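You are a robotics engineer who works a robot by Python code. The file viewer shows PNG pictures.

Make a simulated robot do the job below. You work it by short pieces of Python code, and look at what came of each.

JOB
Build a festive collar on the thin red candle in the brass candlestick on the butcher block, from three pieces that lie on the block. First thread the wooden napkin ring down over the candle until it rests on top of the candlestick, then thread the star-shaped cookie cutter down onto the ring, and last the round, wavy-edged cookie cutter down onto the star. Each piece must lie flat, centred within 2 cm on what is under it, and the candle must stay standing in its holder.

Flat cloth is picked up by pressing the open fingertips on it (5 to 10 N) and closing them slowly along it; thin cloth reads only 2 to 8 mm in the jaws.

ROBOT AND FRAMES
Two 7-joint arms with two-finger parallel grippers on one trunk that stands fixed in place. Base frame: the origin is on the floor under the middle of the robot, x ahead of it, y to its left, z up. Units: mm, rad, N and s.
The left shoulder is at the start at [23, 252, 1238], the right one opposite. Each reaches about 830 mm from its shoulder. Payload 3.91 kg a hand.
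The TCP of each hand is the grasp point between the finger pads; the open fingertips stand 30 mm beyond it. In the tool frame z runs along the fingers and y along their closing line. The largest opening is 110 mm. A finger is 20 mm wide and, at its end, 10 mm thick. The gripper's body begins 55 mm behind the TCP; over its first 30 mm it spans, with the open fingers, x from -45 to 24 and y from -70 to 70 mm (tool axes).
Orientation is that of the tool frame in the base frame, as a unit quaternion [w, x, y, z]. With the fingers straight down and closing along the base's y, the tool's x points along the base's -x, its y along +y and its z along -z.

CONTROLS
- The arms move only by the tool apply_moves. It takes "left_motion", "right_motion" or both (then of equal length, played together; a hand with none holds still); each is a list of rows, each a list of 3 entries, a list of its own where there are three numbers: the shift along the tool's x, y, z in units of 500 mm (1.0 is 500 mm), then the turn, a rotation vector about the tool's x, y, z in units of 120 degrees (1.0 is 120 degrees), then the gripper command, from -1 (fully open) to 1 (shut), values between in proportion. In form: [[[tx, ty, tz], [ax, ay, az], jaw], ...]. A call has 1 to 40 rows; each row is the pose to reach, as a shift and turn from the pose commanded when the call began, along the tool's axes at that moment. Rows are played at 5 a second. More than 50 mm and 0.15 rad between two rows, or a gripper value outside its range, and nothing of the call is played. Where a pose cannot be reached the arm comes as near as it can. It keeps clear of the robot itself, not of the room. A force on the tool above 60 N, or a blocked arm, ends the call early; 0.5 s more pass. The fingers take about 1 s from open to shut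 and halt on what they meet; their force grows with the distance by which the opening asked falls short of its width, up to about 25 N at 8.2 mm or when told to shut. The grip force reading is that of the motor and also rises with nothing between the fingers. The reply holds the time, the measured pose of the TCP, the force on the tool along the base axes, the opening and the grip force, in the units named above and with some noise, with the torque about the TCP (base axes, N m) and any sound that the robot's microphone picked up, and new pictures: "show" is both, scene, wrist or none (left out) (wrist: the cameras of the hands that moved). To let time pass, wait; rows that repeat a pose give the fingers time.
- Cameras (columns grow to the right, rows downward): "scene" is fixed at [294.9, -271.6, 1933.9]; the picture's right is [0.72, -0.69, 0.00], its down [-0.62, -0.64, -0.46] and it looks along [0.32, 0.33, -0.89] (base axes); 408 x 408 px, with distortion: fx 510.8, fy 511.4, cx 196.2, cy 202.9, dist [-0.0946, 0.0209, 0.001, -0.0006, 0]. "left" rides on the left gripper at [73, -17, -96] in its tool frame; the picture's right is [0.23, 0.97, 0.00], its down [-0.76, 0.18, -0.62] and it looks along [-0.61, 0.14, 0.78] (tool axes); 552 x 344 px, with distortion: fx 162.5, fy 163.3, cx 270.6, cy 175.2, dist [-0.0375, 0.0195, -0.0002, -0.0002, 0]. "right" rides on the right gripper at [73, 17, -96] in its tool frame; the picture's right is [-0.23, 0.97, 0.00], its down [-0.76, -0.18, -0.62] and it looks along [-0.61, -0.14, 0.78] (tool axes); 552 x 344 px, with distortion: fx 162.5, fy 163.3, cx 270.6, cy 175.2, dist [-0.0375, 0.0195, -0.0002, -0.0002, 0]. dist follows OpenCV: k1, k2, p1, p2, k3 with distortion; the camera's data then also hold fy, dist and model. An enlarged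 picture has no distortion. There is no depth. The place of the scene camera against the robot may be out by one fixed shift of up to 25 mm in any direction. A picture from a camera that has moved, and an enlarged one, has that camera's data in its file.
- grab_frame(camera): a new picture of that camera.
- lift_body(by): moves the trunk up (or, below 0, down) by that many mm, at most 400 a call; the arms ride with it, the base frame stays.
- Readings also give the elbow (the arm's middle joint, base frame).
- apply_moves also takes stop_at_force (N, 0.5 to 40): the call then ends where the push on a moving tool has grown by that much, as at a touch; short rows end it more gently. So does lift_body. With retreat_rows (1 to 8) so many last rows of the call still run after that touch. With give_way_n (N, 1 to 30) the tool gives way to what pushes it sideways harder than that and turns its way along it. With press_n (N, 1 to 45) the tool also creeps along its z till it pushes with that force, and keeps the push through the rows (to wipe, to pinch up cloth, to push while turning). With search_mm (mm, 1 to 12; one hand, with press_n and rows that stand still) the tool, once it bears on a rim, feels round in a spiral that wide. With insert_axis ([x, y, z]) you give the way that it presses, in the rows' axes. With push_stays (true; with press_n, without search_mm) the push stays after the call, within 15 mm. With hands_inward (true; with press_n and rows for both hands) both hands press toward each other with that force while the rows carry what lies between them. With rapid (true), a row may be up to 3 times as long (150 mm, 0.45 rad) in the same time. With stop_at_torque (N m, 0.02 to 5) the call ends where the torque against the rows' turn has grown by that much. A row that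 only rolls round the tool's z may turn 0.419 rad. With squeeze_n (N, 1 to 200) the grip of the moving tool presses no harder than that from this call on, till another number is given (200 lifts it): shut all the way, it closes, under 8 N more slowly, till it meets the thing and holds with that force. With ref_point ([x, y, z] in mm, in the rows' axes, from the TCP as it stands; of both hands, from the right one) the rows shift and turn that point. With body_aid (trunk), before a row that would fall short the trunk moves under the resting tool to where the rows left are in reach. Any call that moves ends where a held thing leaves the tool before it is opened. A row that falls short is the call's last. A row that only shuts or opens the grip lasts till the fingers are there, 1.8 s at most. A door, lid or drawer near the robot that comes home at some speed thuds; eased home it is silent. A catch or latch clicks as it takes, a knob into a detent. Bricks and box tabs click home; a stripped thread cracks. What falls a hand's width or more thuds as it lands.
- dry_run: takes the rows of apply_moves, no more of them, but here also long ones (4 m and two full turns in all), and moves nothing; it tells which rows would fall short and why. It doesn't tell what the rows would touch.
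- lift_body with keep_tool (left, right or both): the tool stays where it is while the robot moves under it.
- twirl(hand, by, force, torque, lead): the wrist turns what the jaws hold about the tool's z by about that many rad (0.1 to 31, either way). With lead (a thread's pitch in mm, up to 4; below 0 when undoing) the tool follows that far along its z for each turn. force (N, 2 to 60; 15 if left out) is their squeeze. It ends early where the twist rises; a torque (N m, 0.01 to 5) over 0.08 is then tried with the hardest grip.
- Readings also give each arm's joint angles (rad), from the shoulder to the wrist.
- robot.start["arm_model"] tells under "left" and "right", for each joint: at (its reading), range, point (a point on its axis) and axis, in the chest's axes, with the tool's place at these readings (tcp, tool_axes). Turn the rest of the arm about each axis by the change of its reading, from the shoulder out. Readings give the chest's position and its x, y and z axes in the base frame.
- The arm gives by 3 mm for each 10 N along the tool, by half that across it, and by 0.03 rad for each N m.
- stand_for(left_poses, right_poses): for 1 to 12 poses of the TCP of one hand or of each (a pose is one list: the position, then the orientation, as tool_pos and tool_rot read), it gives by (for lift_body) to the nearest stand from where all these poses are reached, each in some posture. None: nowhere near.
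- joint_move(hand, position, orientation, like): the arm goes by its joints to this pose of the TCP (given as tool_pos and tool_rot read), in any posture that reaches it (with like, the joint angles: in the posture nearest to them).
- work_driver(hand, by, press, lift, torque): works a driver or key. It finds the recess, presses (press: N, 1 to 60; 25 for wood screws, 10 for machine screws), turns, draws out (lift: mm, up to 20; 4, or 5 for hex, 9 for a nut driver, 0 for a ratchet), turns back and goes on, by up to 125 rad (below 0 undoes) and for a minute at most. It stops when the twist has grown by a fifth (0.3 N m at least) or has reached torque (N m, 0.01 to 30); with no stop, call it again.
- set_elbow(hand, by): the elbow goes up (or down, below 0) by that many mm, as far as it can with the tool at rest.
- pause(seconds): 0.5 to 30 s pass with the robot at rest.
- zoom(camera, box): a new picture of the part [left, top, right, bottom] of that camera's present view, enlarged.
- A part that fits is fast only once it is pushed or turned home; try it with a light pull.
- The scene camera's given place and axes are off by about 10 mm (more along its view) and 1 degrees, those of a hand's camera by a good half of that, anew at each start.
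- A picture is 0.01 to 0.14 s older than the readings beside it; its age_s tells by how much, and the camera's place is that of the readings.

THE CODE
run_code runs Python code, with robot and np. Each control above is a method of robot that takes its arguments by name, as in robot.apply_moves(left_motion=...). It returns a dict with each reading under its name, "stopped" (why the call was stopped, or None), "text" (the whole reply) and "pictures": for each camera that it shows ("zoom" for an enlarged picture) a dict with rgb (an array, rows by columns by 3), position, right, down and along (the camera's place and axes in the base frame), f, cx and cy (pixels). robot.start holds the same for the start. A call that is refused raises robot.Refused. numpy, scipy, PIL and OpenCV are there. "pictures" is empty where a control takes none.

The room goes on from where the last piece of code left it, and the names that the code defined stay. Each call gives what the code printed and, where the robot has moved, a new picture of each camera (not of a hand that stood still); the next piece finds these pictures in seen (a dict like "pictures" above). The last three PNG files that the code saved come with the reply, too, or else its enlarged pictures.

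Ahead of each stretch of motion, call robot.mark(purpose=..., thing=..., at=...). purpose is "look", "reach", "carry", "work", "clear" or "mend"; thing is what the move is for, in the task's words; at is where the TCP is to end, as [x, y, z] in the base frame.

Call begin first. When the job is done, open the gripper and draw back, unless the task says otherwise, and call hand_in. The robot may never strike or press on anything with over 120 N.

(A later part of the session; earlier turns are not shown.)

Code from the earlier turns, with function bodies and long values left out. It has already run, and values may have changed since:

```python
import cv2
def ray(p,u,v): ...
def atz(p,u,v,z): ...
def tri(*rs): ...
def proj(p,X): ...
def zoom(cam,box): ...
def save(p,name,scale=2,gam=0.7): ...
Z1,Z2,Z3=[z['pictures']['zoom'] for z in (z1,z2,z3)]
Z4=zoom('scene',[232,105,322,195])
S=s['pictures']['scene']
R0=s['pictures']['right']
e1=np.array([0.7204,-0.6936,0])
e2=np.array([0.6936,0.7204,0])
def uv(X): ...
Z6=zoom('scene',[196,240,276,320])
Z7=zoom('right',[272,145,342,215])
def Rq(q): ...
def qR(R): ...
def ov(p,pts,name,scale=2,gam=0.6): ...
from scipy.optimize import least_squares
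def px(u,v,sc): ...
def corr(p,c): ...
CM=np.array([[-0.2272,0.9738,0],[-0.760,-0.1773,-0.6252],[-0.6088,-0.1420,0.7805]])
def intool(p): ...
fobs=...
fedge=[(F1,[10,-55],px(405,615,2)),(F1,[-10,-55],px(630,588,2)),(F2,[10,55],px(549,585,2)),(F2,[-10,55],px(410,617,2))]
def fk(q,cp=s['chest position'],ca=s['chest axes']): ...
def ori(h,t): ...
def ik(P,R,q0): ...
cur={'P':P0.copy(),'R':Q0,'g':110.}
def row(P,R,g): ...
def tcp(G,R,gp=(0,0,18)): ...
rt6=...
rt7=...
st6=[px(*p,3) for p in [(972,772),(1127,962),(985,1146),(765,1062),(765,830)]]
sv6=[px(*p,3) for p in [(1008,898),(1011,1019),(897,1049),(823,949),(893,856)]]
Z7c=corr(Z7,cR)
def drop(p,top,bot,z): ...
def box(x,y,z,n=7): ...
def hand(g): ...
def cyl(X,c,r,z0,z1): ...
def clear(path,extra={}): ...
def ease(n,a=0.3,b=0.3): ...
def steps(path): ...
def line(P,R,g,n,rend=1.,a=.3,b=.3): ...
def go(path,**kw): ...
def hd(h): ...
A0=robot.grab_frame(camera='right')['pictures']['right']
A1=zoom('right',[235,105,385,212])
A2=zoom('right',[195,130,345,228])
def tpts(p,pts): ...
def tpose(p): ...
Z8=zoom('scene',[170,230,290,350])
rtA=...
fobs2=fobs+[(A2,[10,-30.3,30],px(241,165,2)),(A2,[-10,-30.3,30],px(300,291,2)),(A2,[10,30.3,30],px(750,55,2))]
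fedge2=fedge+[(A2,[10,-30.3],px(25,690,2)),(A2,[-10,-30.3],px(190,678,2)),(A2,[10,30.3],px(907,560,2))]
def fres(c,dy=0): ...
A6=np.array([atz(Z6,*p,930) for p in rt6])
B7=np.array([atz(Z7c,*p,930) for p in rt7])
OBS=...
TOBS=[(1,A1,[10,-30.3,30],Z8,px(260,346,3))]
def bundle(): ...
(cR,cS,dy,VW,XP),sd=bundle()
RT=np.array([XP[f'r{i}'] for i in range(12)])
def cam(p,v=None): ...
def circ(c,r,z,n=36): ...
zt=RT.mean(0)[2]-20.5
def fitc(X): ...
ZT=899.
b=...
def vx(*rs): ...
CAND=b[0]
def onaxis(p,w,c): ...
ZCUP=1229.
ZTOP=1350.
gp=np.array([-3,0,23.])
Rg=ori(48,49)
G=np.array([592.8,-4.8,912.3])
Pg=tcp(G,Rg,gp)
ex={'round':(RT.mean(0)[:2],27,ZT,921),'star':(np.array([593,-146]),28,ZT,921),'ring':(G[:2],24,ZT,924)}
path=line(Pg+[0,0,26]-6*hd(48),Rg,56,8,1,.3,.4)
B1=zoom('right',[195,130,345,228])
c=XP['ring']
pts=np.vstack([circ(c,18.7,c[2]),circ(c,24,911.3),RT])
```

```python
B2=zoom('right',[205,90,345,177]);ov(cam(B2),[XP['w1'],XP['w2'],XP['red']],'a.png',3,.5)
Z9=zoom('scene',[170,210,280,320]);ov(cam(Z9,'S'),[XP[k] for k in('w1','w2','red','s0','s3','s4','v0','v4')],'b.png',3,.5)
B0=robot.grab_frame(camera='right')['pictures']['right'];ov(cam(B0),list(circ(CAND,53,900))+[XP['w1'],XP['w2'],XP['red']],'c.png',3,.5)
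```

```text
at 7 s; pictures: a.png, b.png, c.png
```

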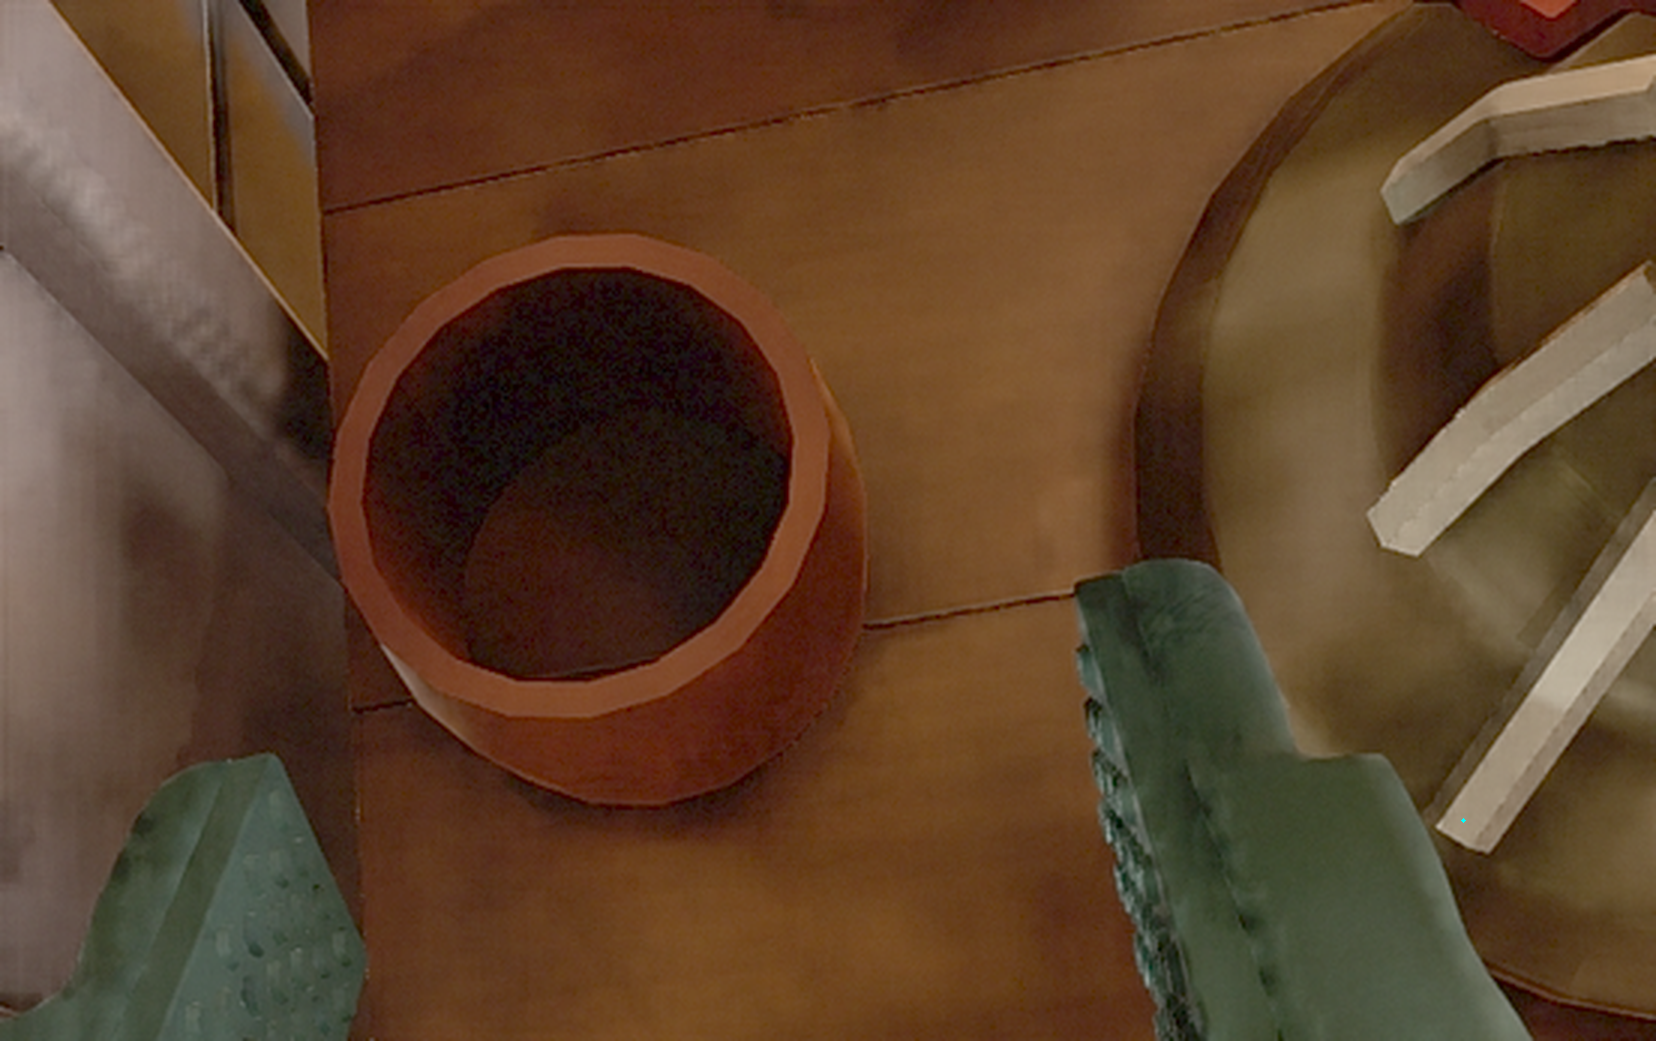

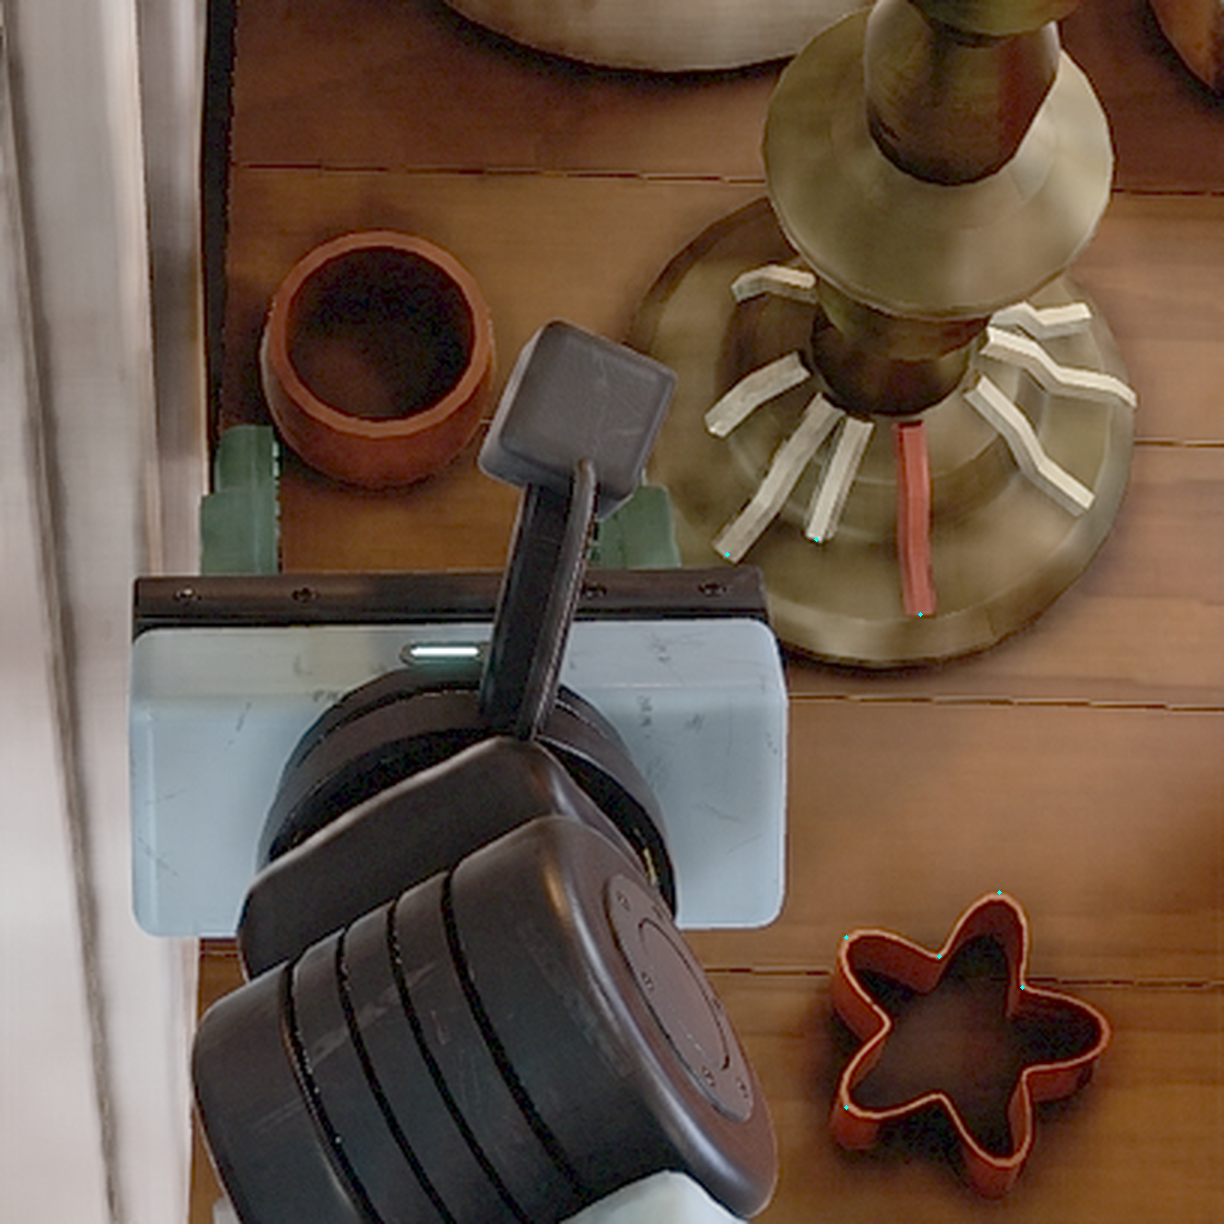

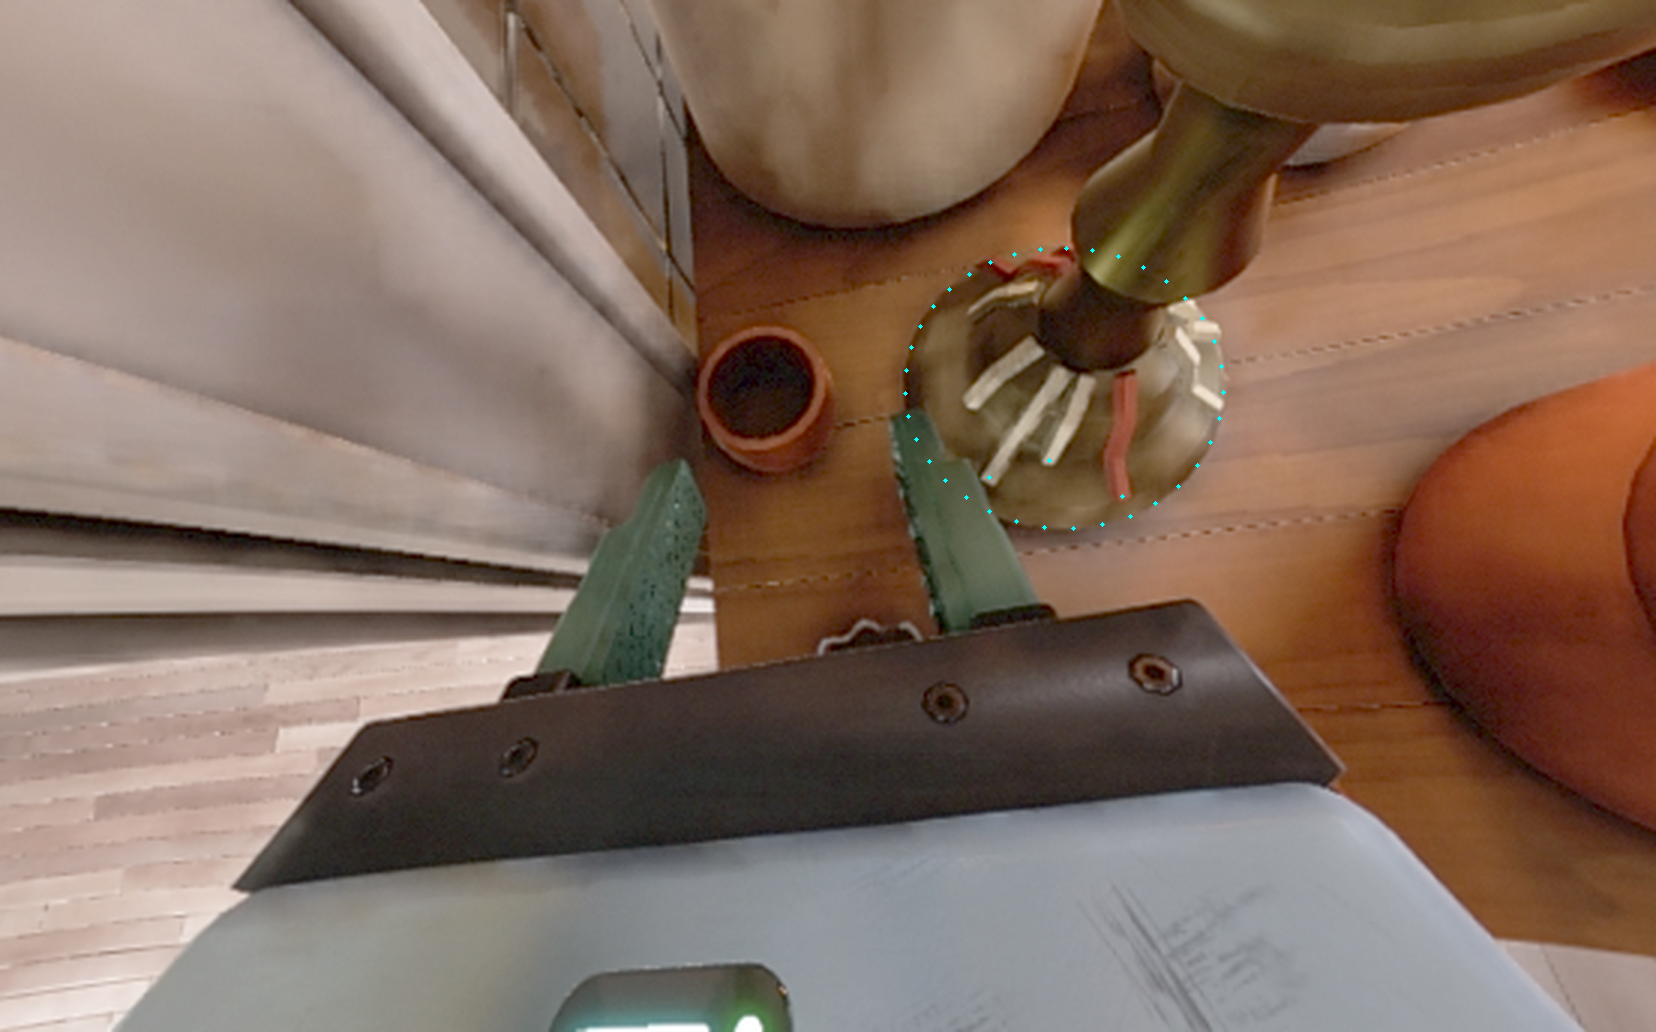

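```python
rin=[px(*p,3) for p in [(563,268),(633,268),(700,290),(752,328),(783,383),(793,445),(783,513),(751,576),(697,629),(631,666),(560,681),(492,673),(430,641),(386,590),(363,525),(366,450),(394,383),(442,327),(498,289)]]
el=cv2.fitEllipse(np.array(rin,np.float32));print(el)
c2=fitc([atz(cam(B2),*w,923.6) for w in rin]);print(c2);wc=proj(cam(B2),np.r_[c2[0],923.6])[0]
OBS+=[('r0',2,B1,px(1021,815,3)),('r1',2,B1,px(1176,827,3)),('r11',2,B1,px(876,886,3)),('w1',2,B2,px(1466,838,3)),('ring2',2,B2,tuple(wc)),('ring2','S',Z9,px(382,334,3)),('w2',2,B0,px(1050,464,3)),('red',2,B0,px(1123,499,3)),
('w3',2,B2,px(1416,555,3)),('w3',1,A1,px(852,101,3)),('w3','S',Z6,px(596,144,3))]
TOBS=[(1,A1,[10,-31.2,30],Z8,px(260,346,3)),(2,B2,[10,-29.7,30],Z9,px(272,425,3))]
(cR,cS,dy,VW,XP),sd=bundle();print(cR,cS,dy,VW)
RT=np.array([XP[f'r{i}'] for i in range(12)]);print('round',RT.mean(0),'ring',XP['ring'],XP['ring2'],sd[4]['ring2'],uv(XP['ring2']))
Pt,Rt=tpose(corr(B0,VW[2]));print('tool',Pt,cur['P'])
for n,a,b in [('railL',(370,722),(135,577)),('railR',(1197,600),(764,568)),('railLb',(232,889),(133,630)),('railRb',(1346,770),(770,617)),('scrL',(372,776),(185,595)),('scrR',(1155,674),(712,589))]:
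    X,e=tri(ray(cam(B0,2),*px(*a,3)),ray(cam(Z9,'S'),*px(*b,3)));print(n,Rt.inv().apply(X-Pt),e)
for n,a,b in [('stepR',(1385,756),(667,488)),('stepL',(20,1010),(202,496))]:
    X,e=tri(ray(cam(B2,2),*px(*a,3)),ray(cam(Z9,'S'),*px(*b,3)));print(n,Rt.inv().apply(X-Pt),e)
    o,d=ray(cam(B2,2),*px(*a,3));o=Rt.inv().apply(o-Pt);d=Rt.inv().apply(d);print('  x=10',o+d*(10-o[0])/d[0])
for w in [(1228,80),(1306,248),(1385,247),(1490,455),(1642,750)]:
    o,d=ray(cam(B1,2),*px(*w,3));o=Rt.inv().apply(o-Pt);d=Rt.inv().apply(d);print('finger',o+d*(10-o[0])/d[0])
print('casing front',uv(vx(ray(cam(A1,1),*px(30,365,3)),ray(cam(B0,2),*px(100,368,3)))),uv(vx(ray(cam(Z8,'S'),*px(150,300,3)),ray(cam(B0,2),*px(100,368,3)))))
print('band root',uv(vx(ray(cam(A1,1),*px(110,55,3)),ray(cam(B2,2),*px(5,375,3)))),'band far',uv(vx(ray(cam(Z9,'S'),*px(202,100,3)),ray(cam(B2,2),*px(130,100,3)))),'band near',uv(vx(ray(cam(Z9,'S'),*px(185,100,3)),ray(cam(B2,2),*px(100,345,3)))))
print('jamb',uv(vx(ray(cam(A0,1),*px(10,128,2)),ray(cam(B0,2),*px(10,508,3)))),uv(vx(ray(cam(A0,1),*px(10,234,2)),ray(cam(B0,2),*px(10,612,3)))))
CAND=fitc([atz(cam(A1,1),*px(*p,3),900) for p in [(690,90),(697,165),(760,275),(880,380),(985,415),(1100,420),(1200,400),(1290,362),(1420,250),(1465,160),(1480,50)]])[0];print(CAND,uv(np.r_[CAND,0]))
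for a,b in [((897,605),(1008,590)),((912,690),(1046,680)),((903,830),(1151,805)),((987,885),(1105,870)),((1000,1010),(1138,975))]:
    A,B=[onaxis(cam(Z7,0),px(*w,3),CAND) for w in(a,b)];print('stem',(A+B)/2,np.linalg.norm(A-B)/2)
```

```text
((192.0324249267578, 157.19239807128906), (132.18385314941406, 150.22784423828125), 54.38429641723633)
(array([609.556,  28.656]), np.float64(19.21), np.float64(0.16))
rms 0.4563804122519065 1.7573835631728798
[ 4.98  -1.624  1.567  0.007  0.004  0.004] [  1.832  -1.419 -16.654   0.     -0.001  -0.012] 0.9098428709704991 {0: array([ 0.058, -0.037,  0.088,  0.001,  0.   ,  0.   ]), 1: array([-0.08 ,  0.384, -0.22 , -0.001, -0.   ,  0.   ]), 2: array([ 0.054, -0.34 ,  0.162,  0.001,  0.   , -0.   ])}
round [554.206 -65.57  920.987] ring [592.182  -5.28  924.123] [608.779  26.07  928.803] [0.846 1.485 2.875] [420.5 441.  928.8]
tool [577.803 -19.89  957.155] [578.487 -20.696 955.653]
railL [ 22.859 -55.296 -54.472] [0.3, 0.3]
railR [ 22.57   55.721 -54.67 ] [0.2, 0.2]
railLb [ 23.048 -55.537 -73.85 ] [0.2, 0.2]
railRb [ 23.561  54.983 -74.013] [0.0, 0.0]
scrL [ 23.916 -46.422 -63.456] [0.4, 0.4]
scrR [ 23.853  45.89  -63.907] [0.1, 0.1]
stepR [10.43  43.37   0.145] [0.0, 0.0]
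  x=10 [10.    43.548  0.836]
stepL [  7.358 -43.509   6.404] [0.1, 0.1]
  x=10 [ 10.    -40.885   2.474]
finger [10.    38.582 27.266]
finger [10.    38.971  2.622]
finger [10.    43.493  0.98 ]
finger [ 10.     43.53  -20.396]
finger [ 10.     43.684 -41.354]
casing front [374.6 399.6   0. ] [378.2 398.    0. ]
band root [392.9 434.    0. ] band far [384.5 483.2   0. ] band near [382.3 457.4   0. ]
jamb [315.2 398.5   0. ] [264.4 388.6   0. ]
[677.156 -46.553] [520.1 436.1   0. ]
stem [676.585 -46.007 936.585] 15.698149784703359
stem [676.588 -46.835 972.419] 18.114073170588398
stem [ 675.274  -46.606 1023.012] 31.1745977124889
stem [ 676.672  -46.148 1042.229] 14.480586759492349
stem [ 677.091  -49.574 1077.641] 16.59558121503994
at 7 s; pictures: none, as the robot has not moved
```

```python
def hand(g):
    h=g/2
    return {'fing':np.vstack([box((-10,10),(sg*h,sg*(h+10)),(2,30)) for sg in(1,-1)]+[box((-11,11),(sg*h,sg*(h+15)),(-42,2)) for sg in(1,-1)]+[box((-15,15),(sg*h,sg*(h+16)),(-55,-42),3) for sg in(1,-1)]),
            'body':np.vstack([box((-45,24),(-56,56),(-130,-55),11),box((-50,50),(-55,55),(-230,-130))]),
            'cam':box((-13,13),(-13,13),(-22,4))@CM+[71,19,-93]}
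def rect(u,v,u0,u1,v0,v1):
    a=np.maximum(u-u1,u0-u);b=np.maximum(v-v1,v0-v);return np.where((a>0)&(b>0),np.hypot(a,b),np.maximum(a,b)).min()
def clear(path,extra={}):
    out={}
    for P,R,g in path:
        for k,H in hand(g).items():
            X=R.apply(H)+P;u,v=X@e1,X@e2
            d={'wall':min(rect(u,v,195,379,396,900),rect(u,v,255,320,384,900),rect(u,v,195,386,450,485)),'stick':min(cyl(X,CAND,20,ZT,1060),cyl(X,CAND,25,1060,ZCUP),cyl(X,CAND,33,1000,1040),cyl(X,CAND,32,ZCUP-30,ZCUP)),'foot':min(cyl(X,CAND,53.5,ZT,ZT+8),cyl(X,CAND,47,ZT,ZT+25)),'candle':cyl(X,CAND,9,ZCUP,ZTOP),'cooler':cyl(X,np.array([720,-212]),72,ZT,1250),'table':X[:,2].min()-ZT}
            for n,c in extra.items(): d[n]=cyl(X,*c)
            for n,x in d.items():
                if x<out.get(n,(1e9,))[0]: out[n]=(round(float(x),1),k)
    return out
ZT=899.5
print(atz(cam(Z9,'S'),*px(382,334,3),924.3),fitc([atz(cam(B2,2),*w,924.3) for w in rin]))
G=np.array([609.4,27.9,912.5]);ex['ring']=(G[:2],24,ZT,924)
for t in (49,53,56):
  for h in (55,60,65,70,75):
    R=ori(h,t);print(t,h,clear([(tcp(G,R,gp),R,57.7)],ex))
```

```text
[610.006  27.265 924.3  ] (array([609.744,  28.536]), np.float64(19.1), np.float64(0.16))
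49 55 {'wall': (-1.6, 'fing'), 'stick': (19.3, 'body'), 'foot': (7.4, 'fing'), 'candle': (170.7, 'body'), 'cooler': (100.2, 'body'), 'table': (3.1, 'fing'), 'round': (11.0, 'body'), 'star': (38.9, 'body'), 'ring': (4.9, 'fing')}
49 60 {'wall': (-0.4, 'fing'), 'stick': (13.9, 'body'), 'foot': (5.2, 'fing'), 'candle': (164.6, 'body'), 'cooler': (88.0, 'body'), 'table': (3.1, 'fing'), 'round': (11.0, 'body'), 'star': (39.2, 'body'), 'ring': (4.9, 'fing')}
49 65 {'wall': (-0.6, 'fing'), 'stick': (8.7, 'body'), 'foot': (3.6, 'fing'), 'candle': (158.8, 'body'), 'cooler': (74.6, 'body'), 'table': (3.1, 'fing'), 'round': (11.0, 'body'), 'star': (41.2, 'body'), 'ring': (4.9, 'fing')}
49 70 {'wall': (-0.5, 'fing'), 'stick': (2.3, 'body'), 'foot': (2.6, 'fing'), 'candle': (152.8, 'body'), 'cooler': (59.0, 'body'), 'table': (3.1, 'fing'), 'round': (11.0, 'body'), 'star': (44.3, 'body'), 'ring': (4.9, 'fing')}
49 75 {'wall': (-0.0, 'fing'), 'stick': (-2.8, 'body'), 'foot': (2.5, 'fing'), 'candle': (147.1, 'body'), 'cooler': (42.0, 'body'), 'table': (3.1, 'fing'), 'round': (11.0, 'body'), 'star': (46.2, 'body'), 'ring': (4.9, 'fing')}
53 55 {'wall': (-1.4, 'fing'), 'stick': (23.7, 'body'), 'foot': (7.4, 'fing'), 'candle': (175.0, 'cam'), 'cooler': (100.2, 'body'), 'table': (3.2, 'fing'), 'round': (4.9, 'body'), 'star': (32.1, 'body'), 'ring': (4.9, 'fing')}
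53 60 {'wall': (-0.3, 'fing'), 'stick': (18.4, 'body'), 'foot': (5.2, 'fing'), 'candle': (173.6, 'cam'), 'cooler': (87.8, 'body'), 'table': (3.2, 'fing'), 'round': (4.9, 'body'), 'star': (31.9, 'body'), 'ring': (4.9, 'fing')}
53 65 {'wall': (-0.4, 'fing'), 'stick': (12.9, 'body'), 'foot': (3.3, 'fing'), 'candle': (172.4, 'cam'), 'cooler': (74.6, 'body'), 'table': (3.2, 'fing'), 'round': (4.9, 'body'), 'star': (33.5, 'body'), 'ring': (4.9, 'fing')}
53 70 {'wall': (-0.3, 'fing'), 'stick': (7.0, 'body'), 'foot': (2.2, 'fing'), 'candle': (169.4, 'body'), 'cooler': (59.0, 'body'), 'table': (3.2, 'fing'), 'round': (4.9, 'body'), 'star': (36.2, 'body'), 'ring': (4.9, 'fing')}
53 75 {'wall': (0.2, 'fing'), 'stick': (0.9, 'body'), 'foot': (1.4, 'body'), 'candle': (164.2, 'body'), 'cooler': (41.9, 'body'), 'table': (3.2, 'fing'), 'round': (4.9, 'body'), 'star': (38.1, 'body'), 'ring': (4.9, 'fing')}
56 55 {'wall': (-1.2, 'fing'), 'stick': (27.2, 'body'), 'foot': (7.4, 'fing'), 'candle': (178.3, 'cam'), 'cooler': (100.2, 'body'), 'table': (3.3, 'fing'), 'round': (0.3, 'body'), 'star': (26.9, 'body'), 'ring': (4.9, 'fing')}
56 60 {'wall': (-0.2, 'fing'), 'stick': (22.1, 'body'), 'foot': (5.1, 'fing'), 'candle': (176.6, 'cam'), 'cooler': (87.7, 'body'), 'table': (3.3, 'fing'), 'round': (0.3, 'body'), 'star': (26.0, 'body'), 'ring': (4.9, 'fing')}
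56 65 {'wall': (-0.3, 'fing'), 'stick': (16.7, 'body'), 'foot': (2.6, 'fing'), 'candle': (175.1, 'cam'), 'cooler': (74.6, 'body'), 'table': (3.3, 'fing'), 'round': (0.3, 'body'), 'star': (27.5, 'body'), 'ring': (4.9, 'fing')}
56 70 {'wall': (-0.2, 'fing'), 'stick': (11.0, 'body'), 'foot': (1.3, 'fing'), 'candle': (173.8, 'cam'), 'cooler': (59.0, 'body'), 'table': (3.3, 'fing'), 'round': (0.3, 'body'), 'star': (29.9, 'body'), 'ring': (4.9, 'fing')}
56 75 {'wall': (0.3, 'fing'), 'stick': (5.1, 'body'), 'foot': (-2.7, 'body'), 'candle': (172.8, 'cam'), 'cooler': (41.9, 'body'), 'table': (3.3, 'fing'), 'round': (0.3, 'body'), 'star': (31.6, 'body'), 'ring': (4.9, 'fing')}
at 7 s; pictures: none, as the robot has not moved
```

```python
G=np.array([609.8,28.2,912.5]);ex['ring']=(G[:2],24.3,ZT,924)
Rg=ori(60,50.5);Pg=tcp(G+1.5*hd(-30),Rg,gp)
path=line(Pg+[0,0,11]-20*hd(60),Rg,53.5,6,1,.3,.4)
print(steps(path),clear(path,ex),clear([(Pg,Rg,54.5)],ex),robot.dry_run(right_motion=[row(*p) for p in path]+[row(Pg,Rg,54)])['text'])
robot.mark(purpose='reach',thing='wooden napkin ring',at=list(map(float,Pg)))
r=go(path,stop_at_force=4)
C1=zoom('right',[200,110,350,205])
pts=np.vstack([circ(G,19.1,924.3),circ(G,24.3,912),[XP['w1'],XP['w3']]])
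ov(cam(C1),pts,'a.png',3,.5)
Z10=zoom('scene',[170,200,280,310]);save(Z10,'b.png',3,.5)
```

```text
(np.float64(7.0), 0.054) {'wall': (8.0, 'fing'), 'stick': (17.9, 'body'), 'foot': (8.1, 'fing'), 'candle': (156.5, 'cam'), 'cooler': (86.0, 'body'), 'table': (14.1, 'fing'), 'round': (19.7, 'body'), 'star': (31.4, 'body'), 'ring': (3.1, 'fing')} {'wall': (1.0, 'fing'), 'stick': (14.0, 'body'), 'foot': (5.1, 'fing'), 'candle': (170.0, 'body'), 'cooler': (86.2, 'body'), 'table': (3.1, 'fing'), 'round': (8.7, 'body'), 'star': (36.4, 'body'), 'ring': (1.5, 'fing')} every row is in reach
clock: 9.2
right_tool_pos: [594.0, -2.8, 941.2]
right_tool_rot: [-0.213, 0.784, 0.452, 0.369]
right_contact_force: [0.2, 0.4, 0.3]
right_wrist_torque: [0.04, 0.03, 0.01]
right_finger_gap: 54.8
right_grasp_force: 0.0
right_joint angles: [1.632, 0.379, -1.864, 1.319, -1.461, 0.319, -0.211]
right_elbow: [335.5, -349.7, 1177.5]
right joints allow a turn about the tool's z of: [5.411, -2.793]
trunk travel left (down, up): [-491.0, 23.0]
chest position: [3.3, -0.7, 1242.1]
chest axes: [[0.9752, 0.0, -0.2215], [0.0, 1.0, 0.0], [0.2215, 0.0, 0.9752]]
err [0.821 0.788 0.755] [-0.001  0.001 -0.001] stopped None
at 9 s; pictures: scene, right, a.png, b.png
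```

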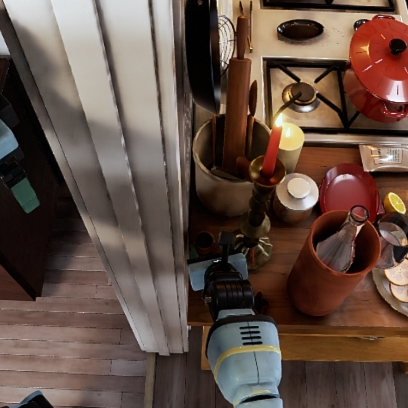

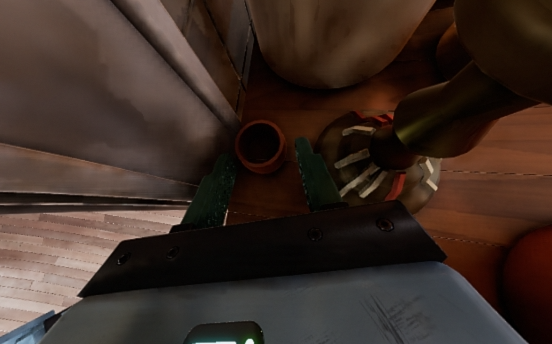

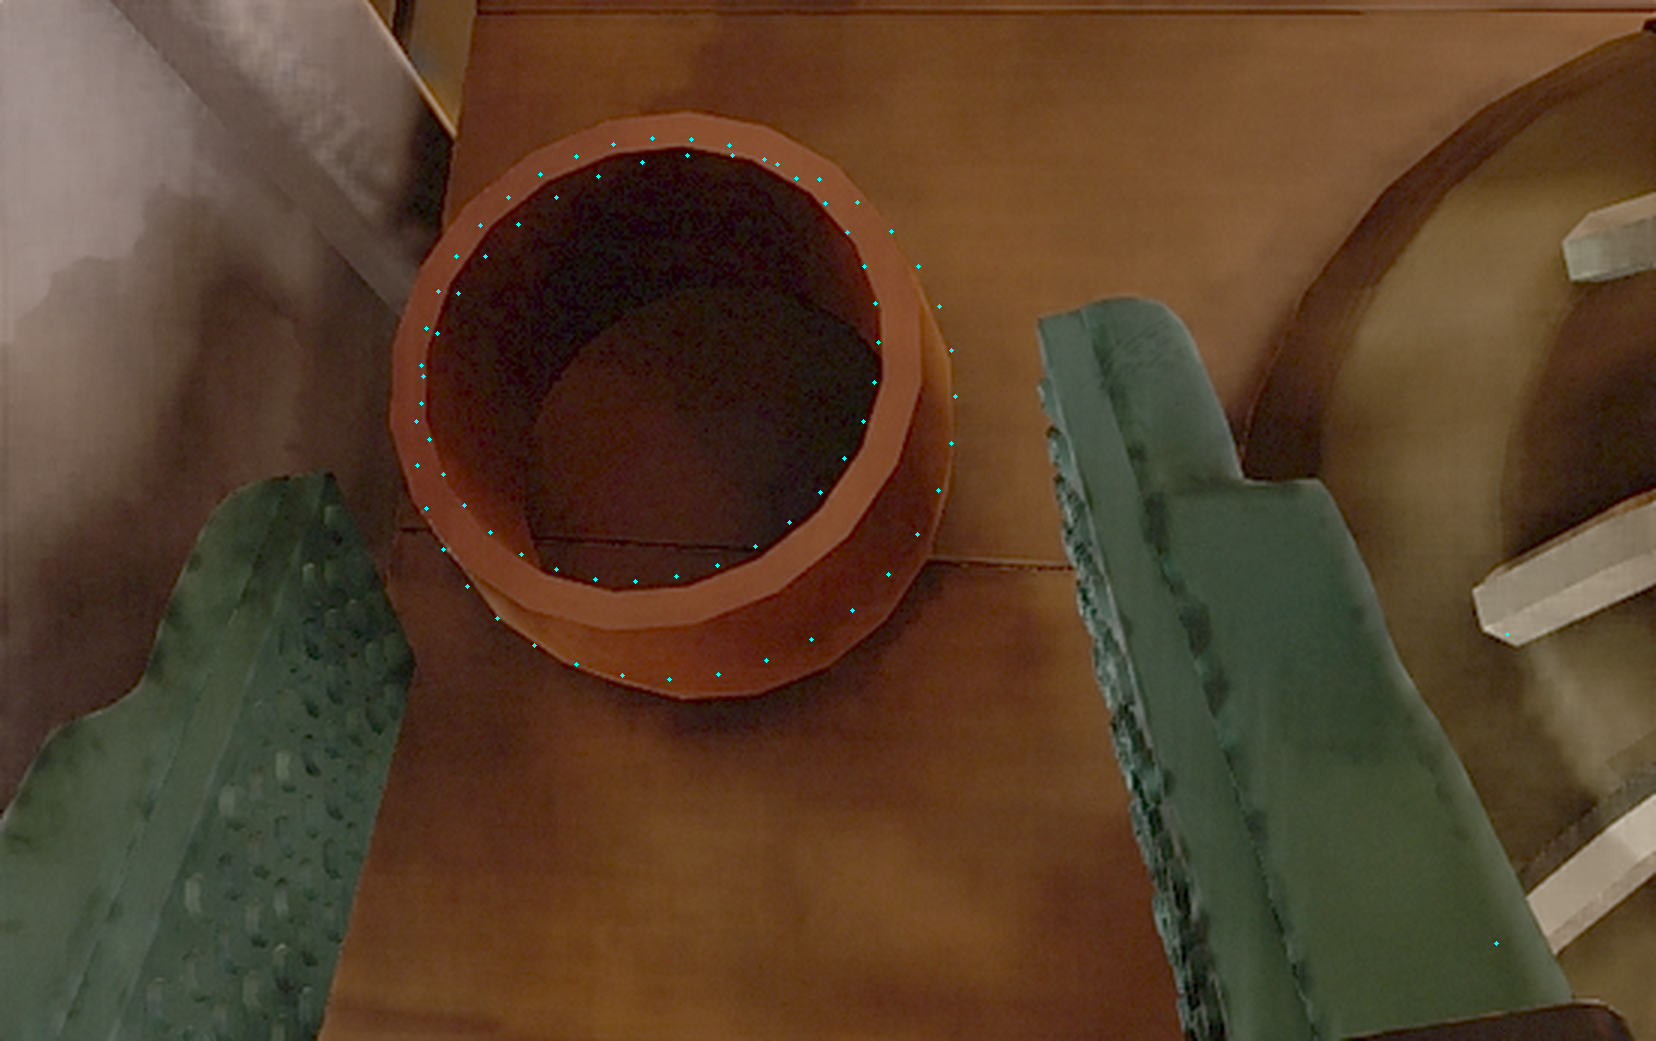

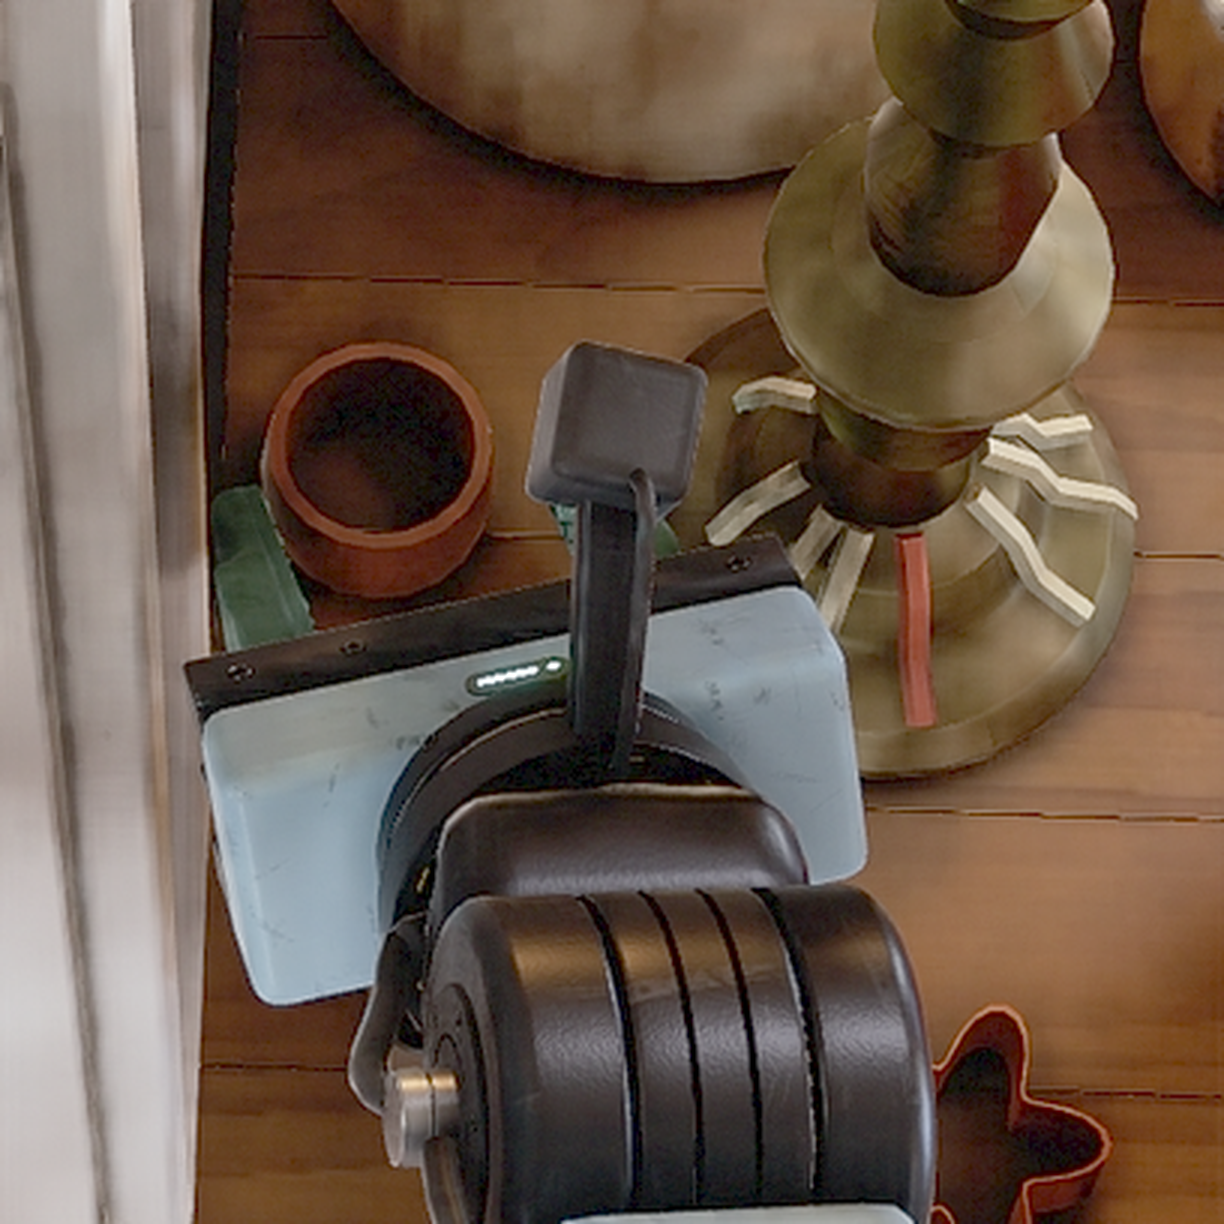

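```python
top=[px(*p,3) for p in [(681,146),(752,156),(816,189),(860,243),(882,308),(881,380),(856,452),(810,515),(746,564),(672,589),(595,588),(523,564),(465,516),(432,447),(427,371),(451,296),(494,234),(548,187),(614,156)]]
bot=[px(*p,3) for p in [(882,345),(830,310),(770,290),(710,288),(650,305),(595,340),(550,390),(530,445),(527,510),(540,565)]]
print(fitc([atz(cam(C1),*w,925) for w in top]),[(z,fitc([atz(cam(C1),*w,z) for w in bot])) for z in(896,899,902)],tpose(C1)[0],cur['P'])
path=line(Pg+0.4*hd(-30),Rg,53.5,6,1,.2,.4)
r=go(path,stop_at_force=4)
C2=zoom('right',[200,115,350,210]);save(C2,'a.png',3,.5)
Z10=zoom('scene',[170,200,280,310]);save(Z10,'b.png',2,.5)
```

```text
(array([609.686,  26.781]), np.float64(18.99), np.float64(0.28)) [(896, (array([609.676,  27.339]), np.float64(19.7), np.float64(0.19))), (899, (array([609.504,  26.113]), np.float64(19.33), np.float64(0.19))), (902, (array([609.332,  24.887]), np.float64(18.96), np.float64(0.18)))] [594.237  -4.533 941.475] [593.179  -3.588 940.445]
clock: 10.8
right_tool_pos: [604.5, 13.9, 930.2]
right_tool_rot: [-0.213, 0.784, 0.452, 0.37]
right_contact_force: [-0.3, 0.2, 0.0]
right_wrist_torque: [-0.03, 0.01, -0.01]
right_finger_gap: 54.8
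right_grasp_force: 0.1
right_joint angles: [1.587, 0.314, -1.826, 1.22, -1.422, 0.337, -0.283]
right_elbow: [342.8, -327.5, 1162.8]
right joints allow a turn about the tool's z of: [5.236, -2.618]
trunk travel left (down, up): [-491.0, 23.0]
chest position: [3.4, -0.7, 1242.1]
chest axes: [[0.9752, 0.0, -0.2215], [0.0, 1.0, 0.0], [0.2215, 0.0, 0.9752]]
err [0.974 0.367 0.755] [-0.    -0.001 -0.001] stopped None
at 11 s; pictures: scene, right, a.png, b.png
```

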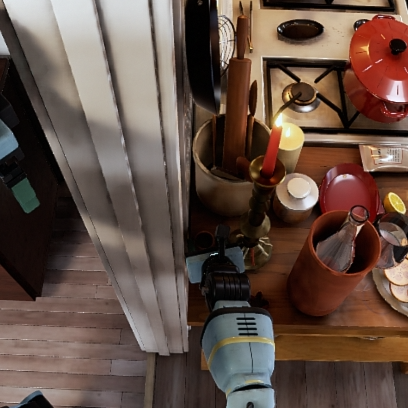

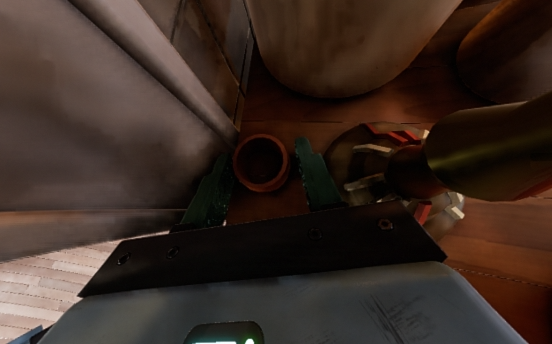

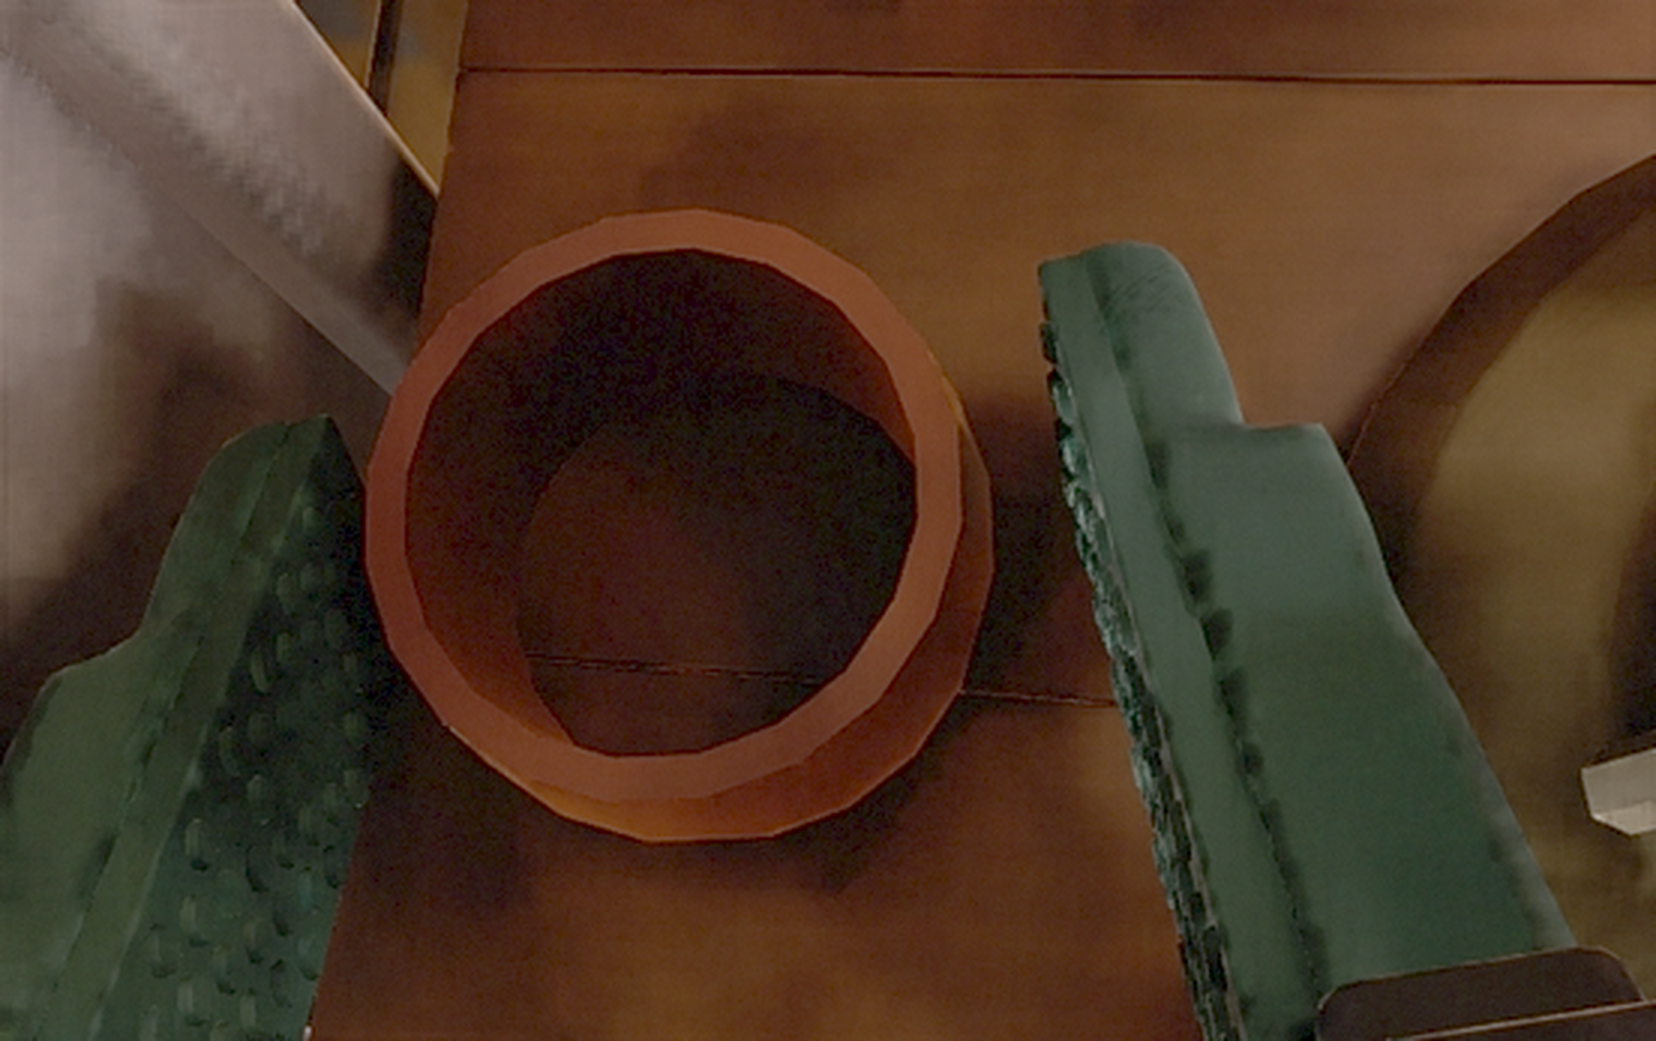

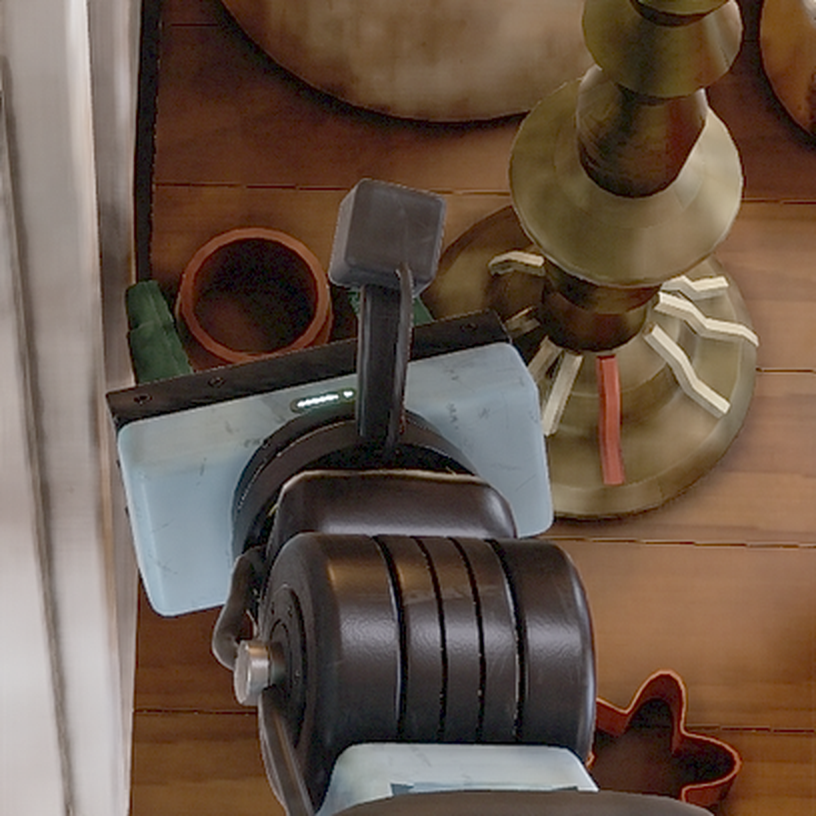

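```python
r=go([(cur['P'],cur['R'],0)],squeeze_n=15)
C3=zoom('right',[200,115,350,210]);save(C3,'a.png',3,.5)
```

```text
clock: 11.5
right_tool_pos: [604.5, 13.9, 930.1]
right_tool_rot: [-0.213, 0.784, 0.452, 0.37]
right_contact_force: [0.6, 0.5, -0.5]
right_mean force: [0.02, 0.12, 0.17]
right_wrist_torque: [0.01, 0.01, -0.04]
right_finger_gap: 48.1
right_grasp_force: 14.7
right_joint angles: [1.587, 0.314, -1.827, 1.22, -1.422, 0.335, -0.283]
right_elbow: [342.8, -327.5, 1162.8]
right joints allow a turn about the tool's z of: [5.236, -2.618]
trunk travel left (down, up): [-491.0, 23.0]
chest position: [3.4, -0.7, 1242.1]
chest axes: [[0.9752, 0.0, -0.2215], [0.0, 1.0, 0.0], [0.2215, 0.0, 0.9752]]
err [0.974 0.367 0.655] [-0.    -0.001 -0.001] stopped None
at 12 s; pictures: scene, right, a.png
```

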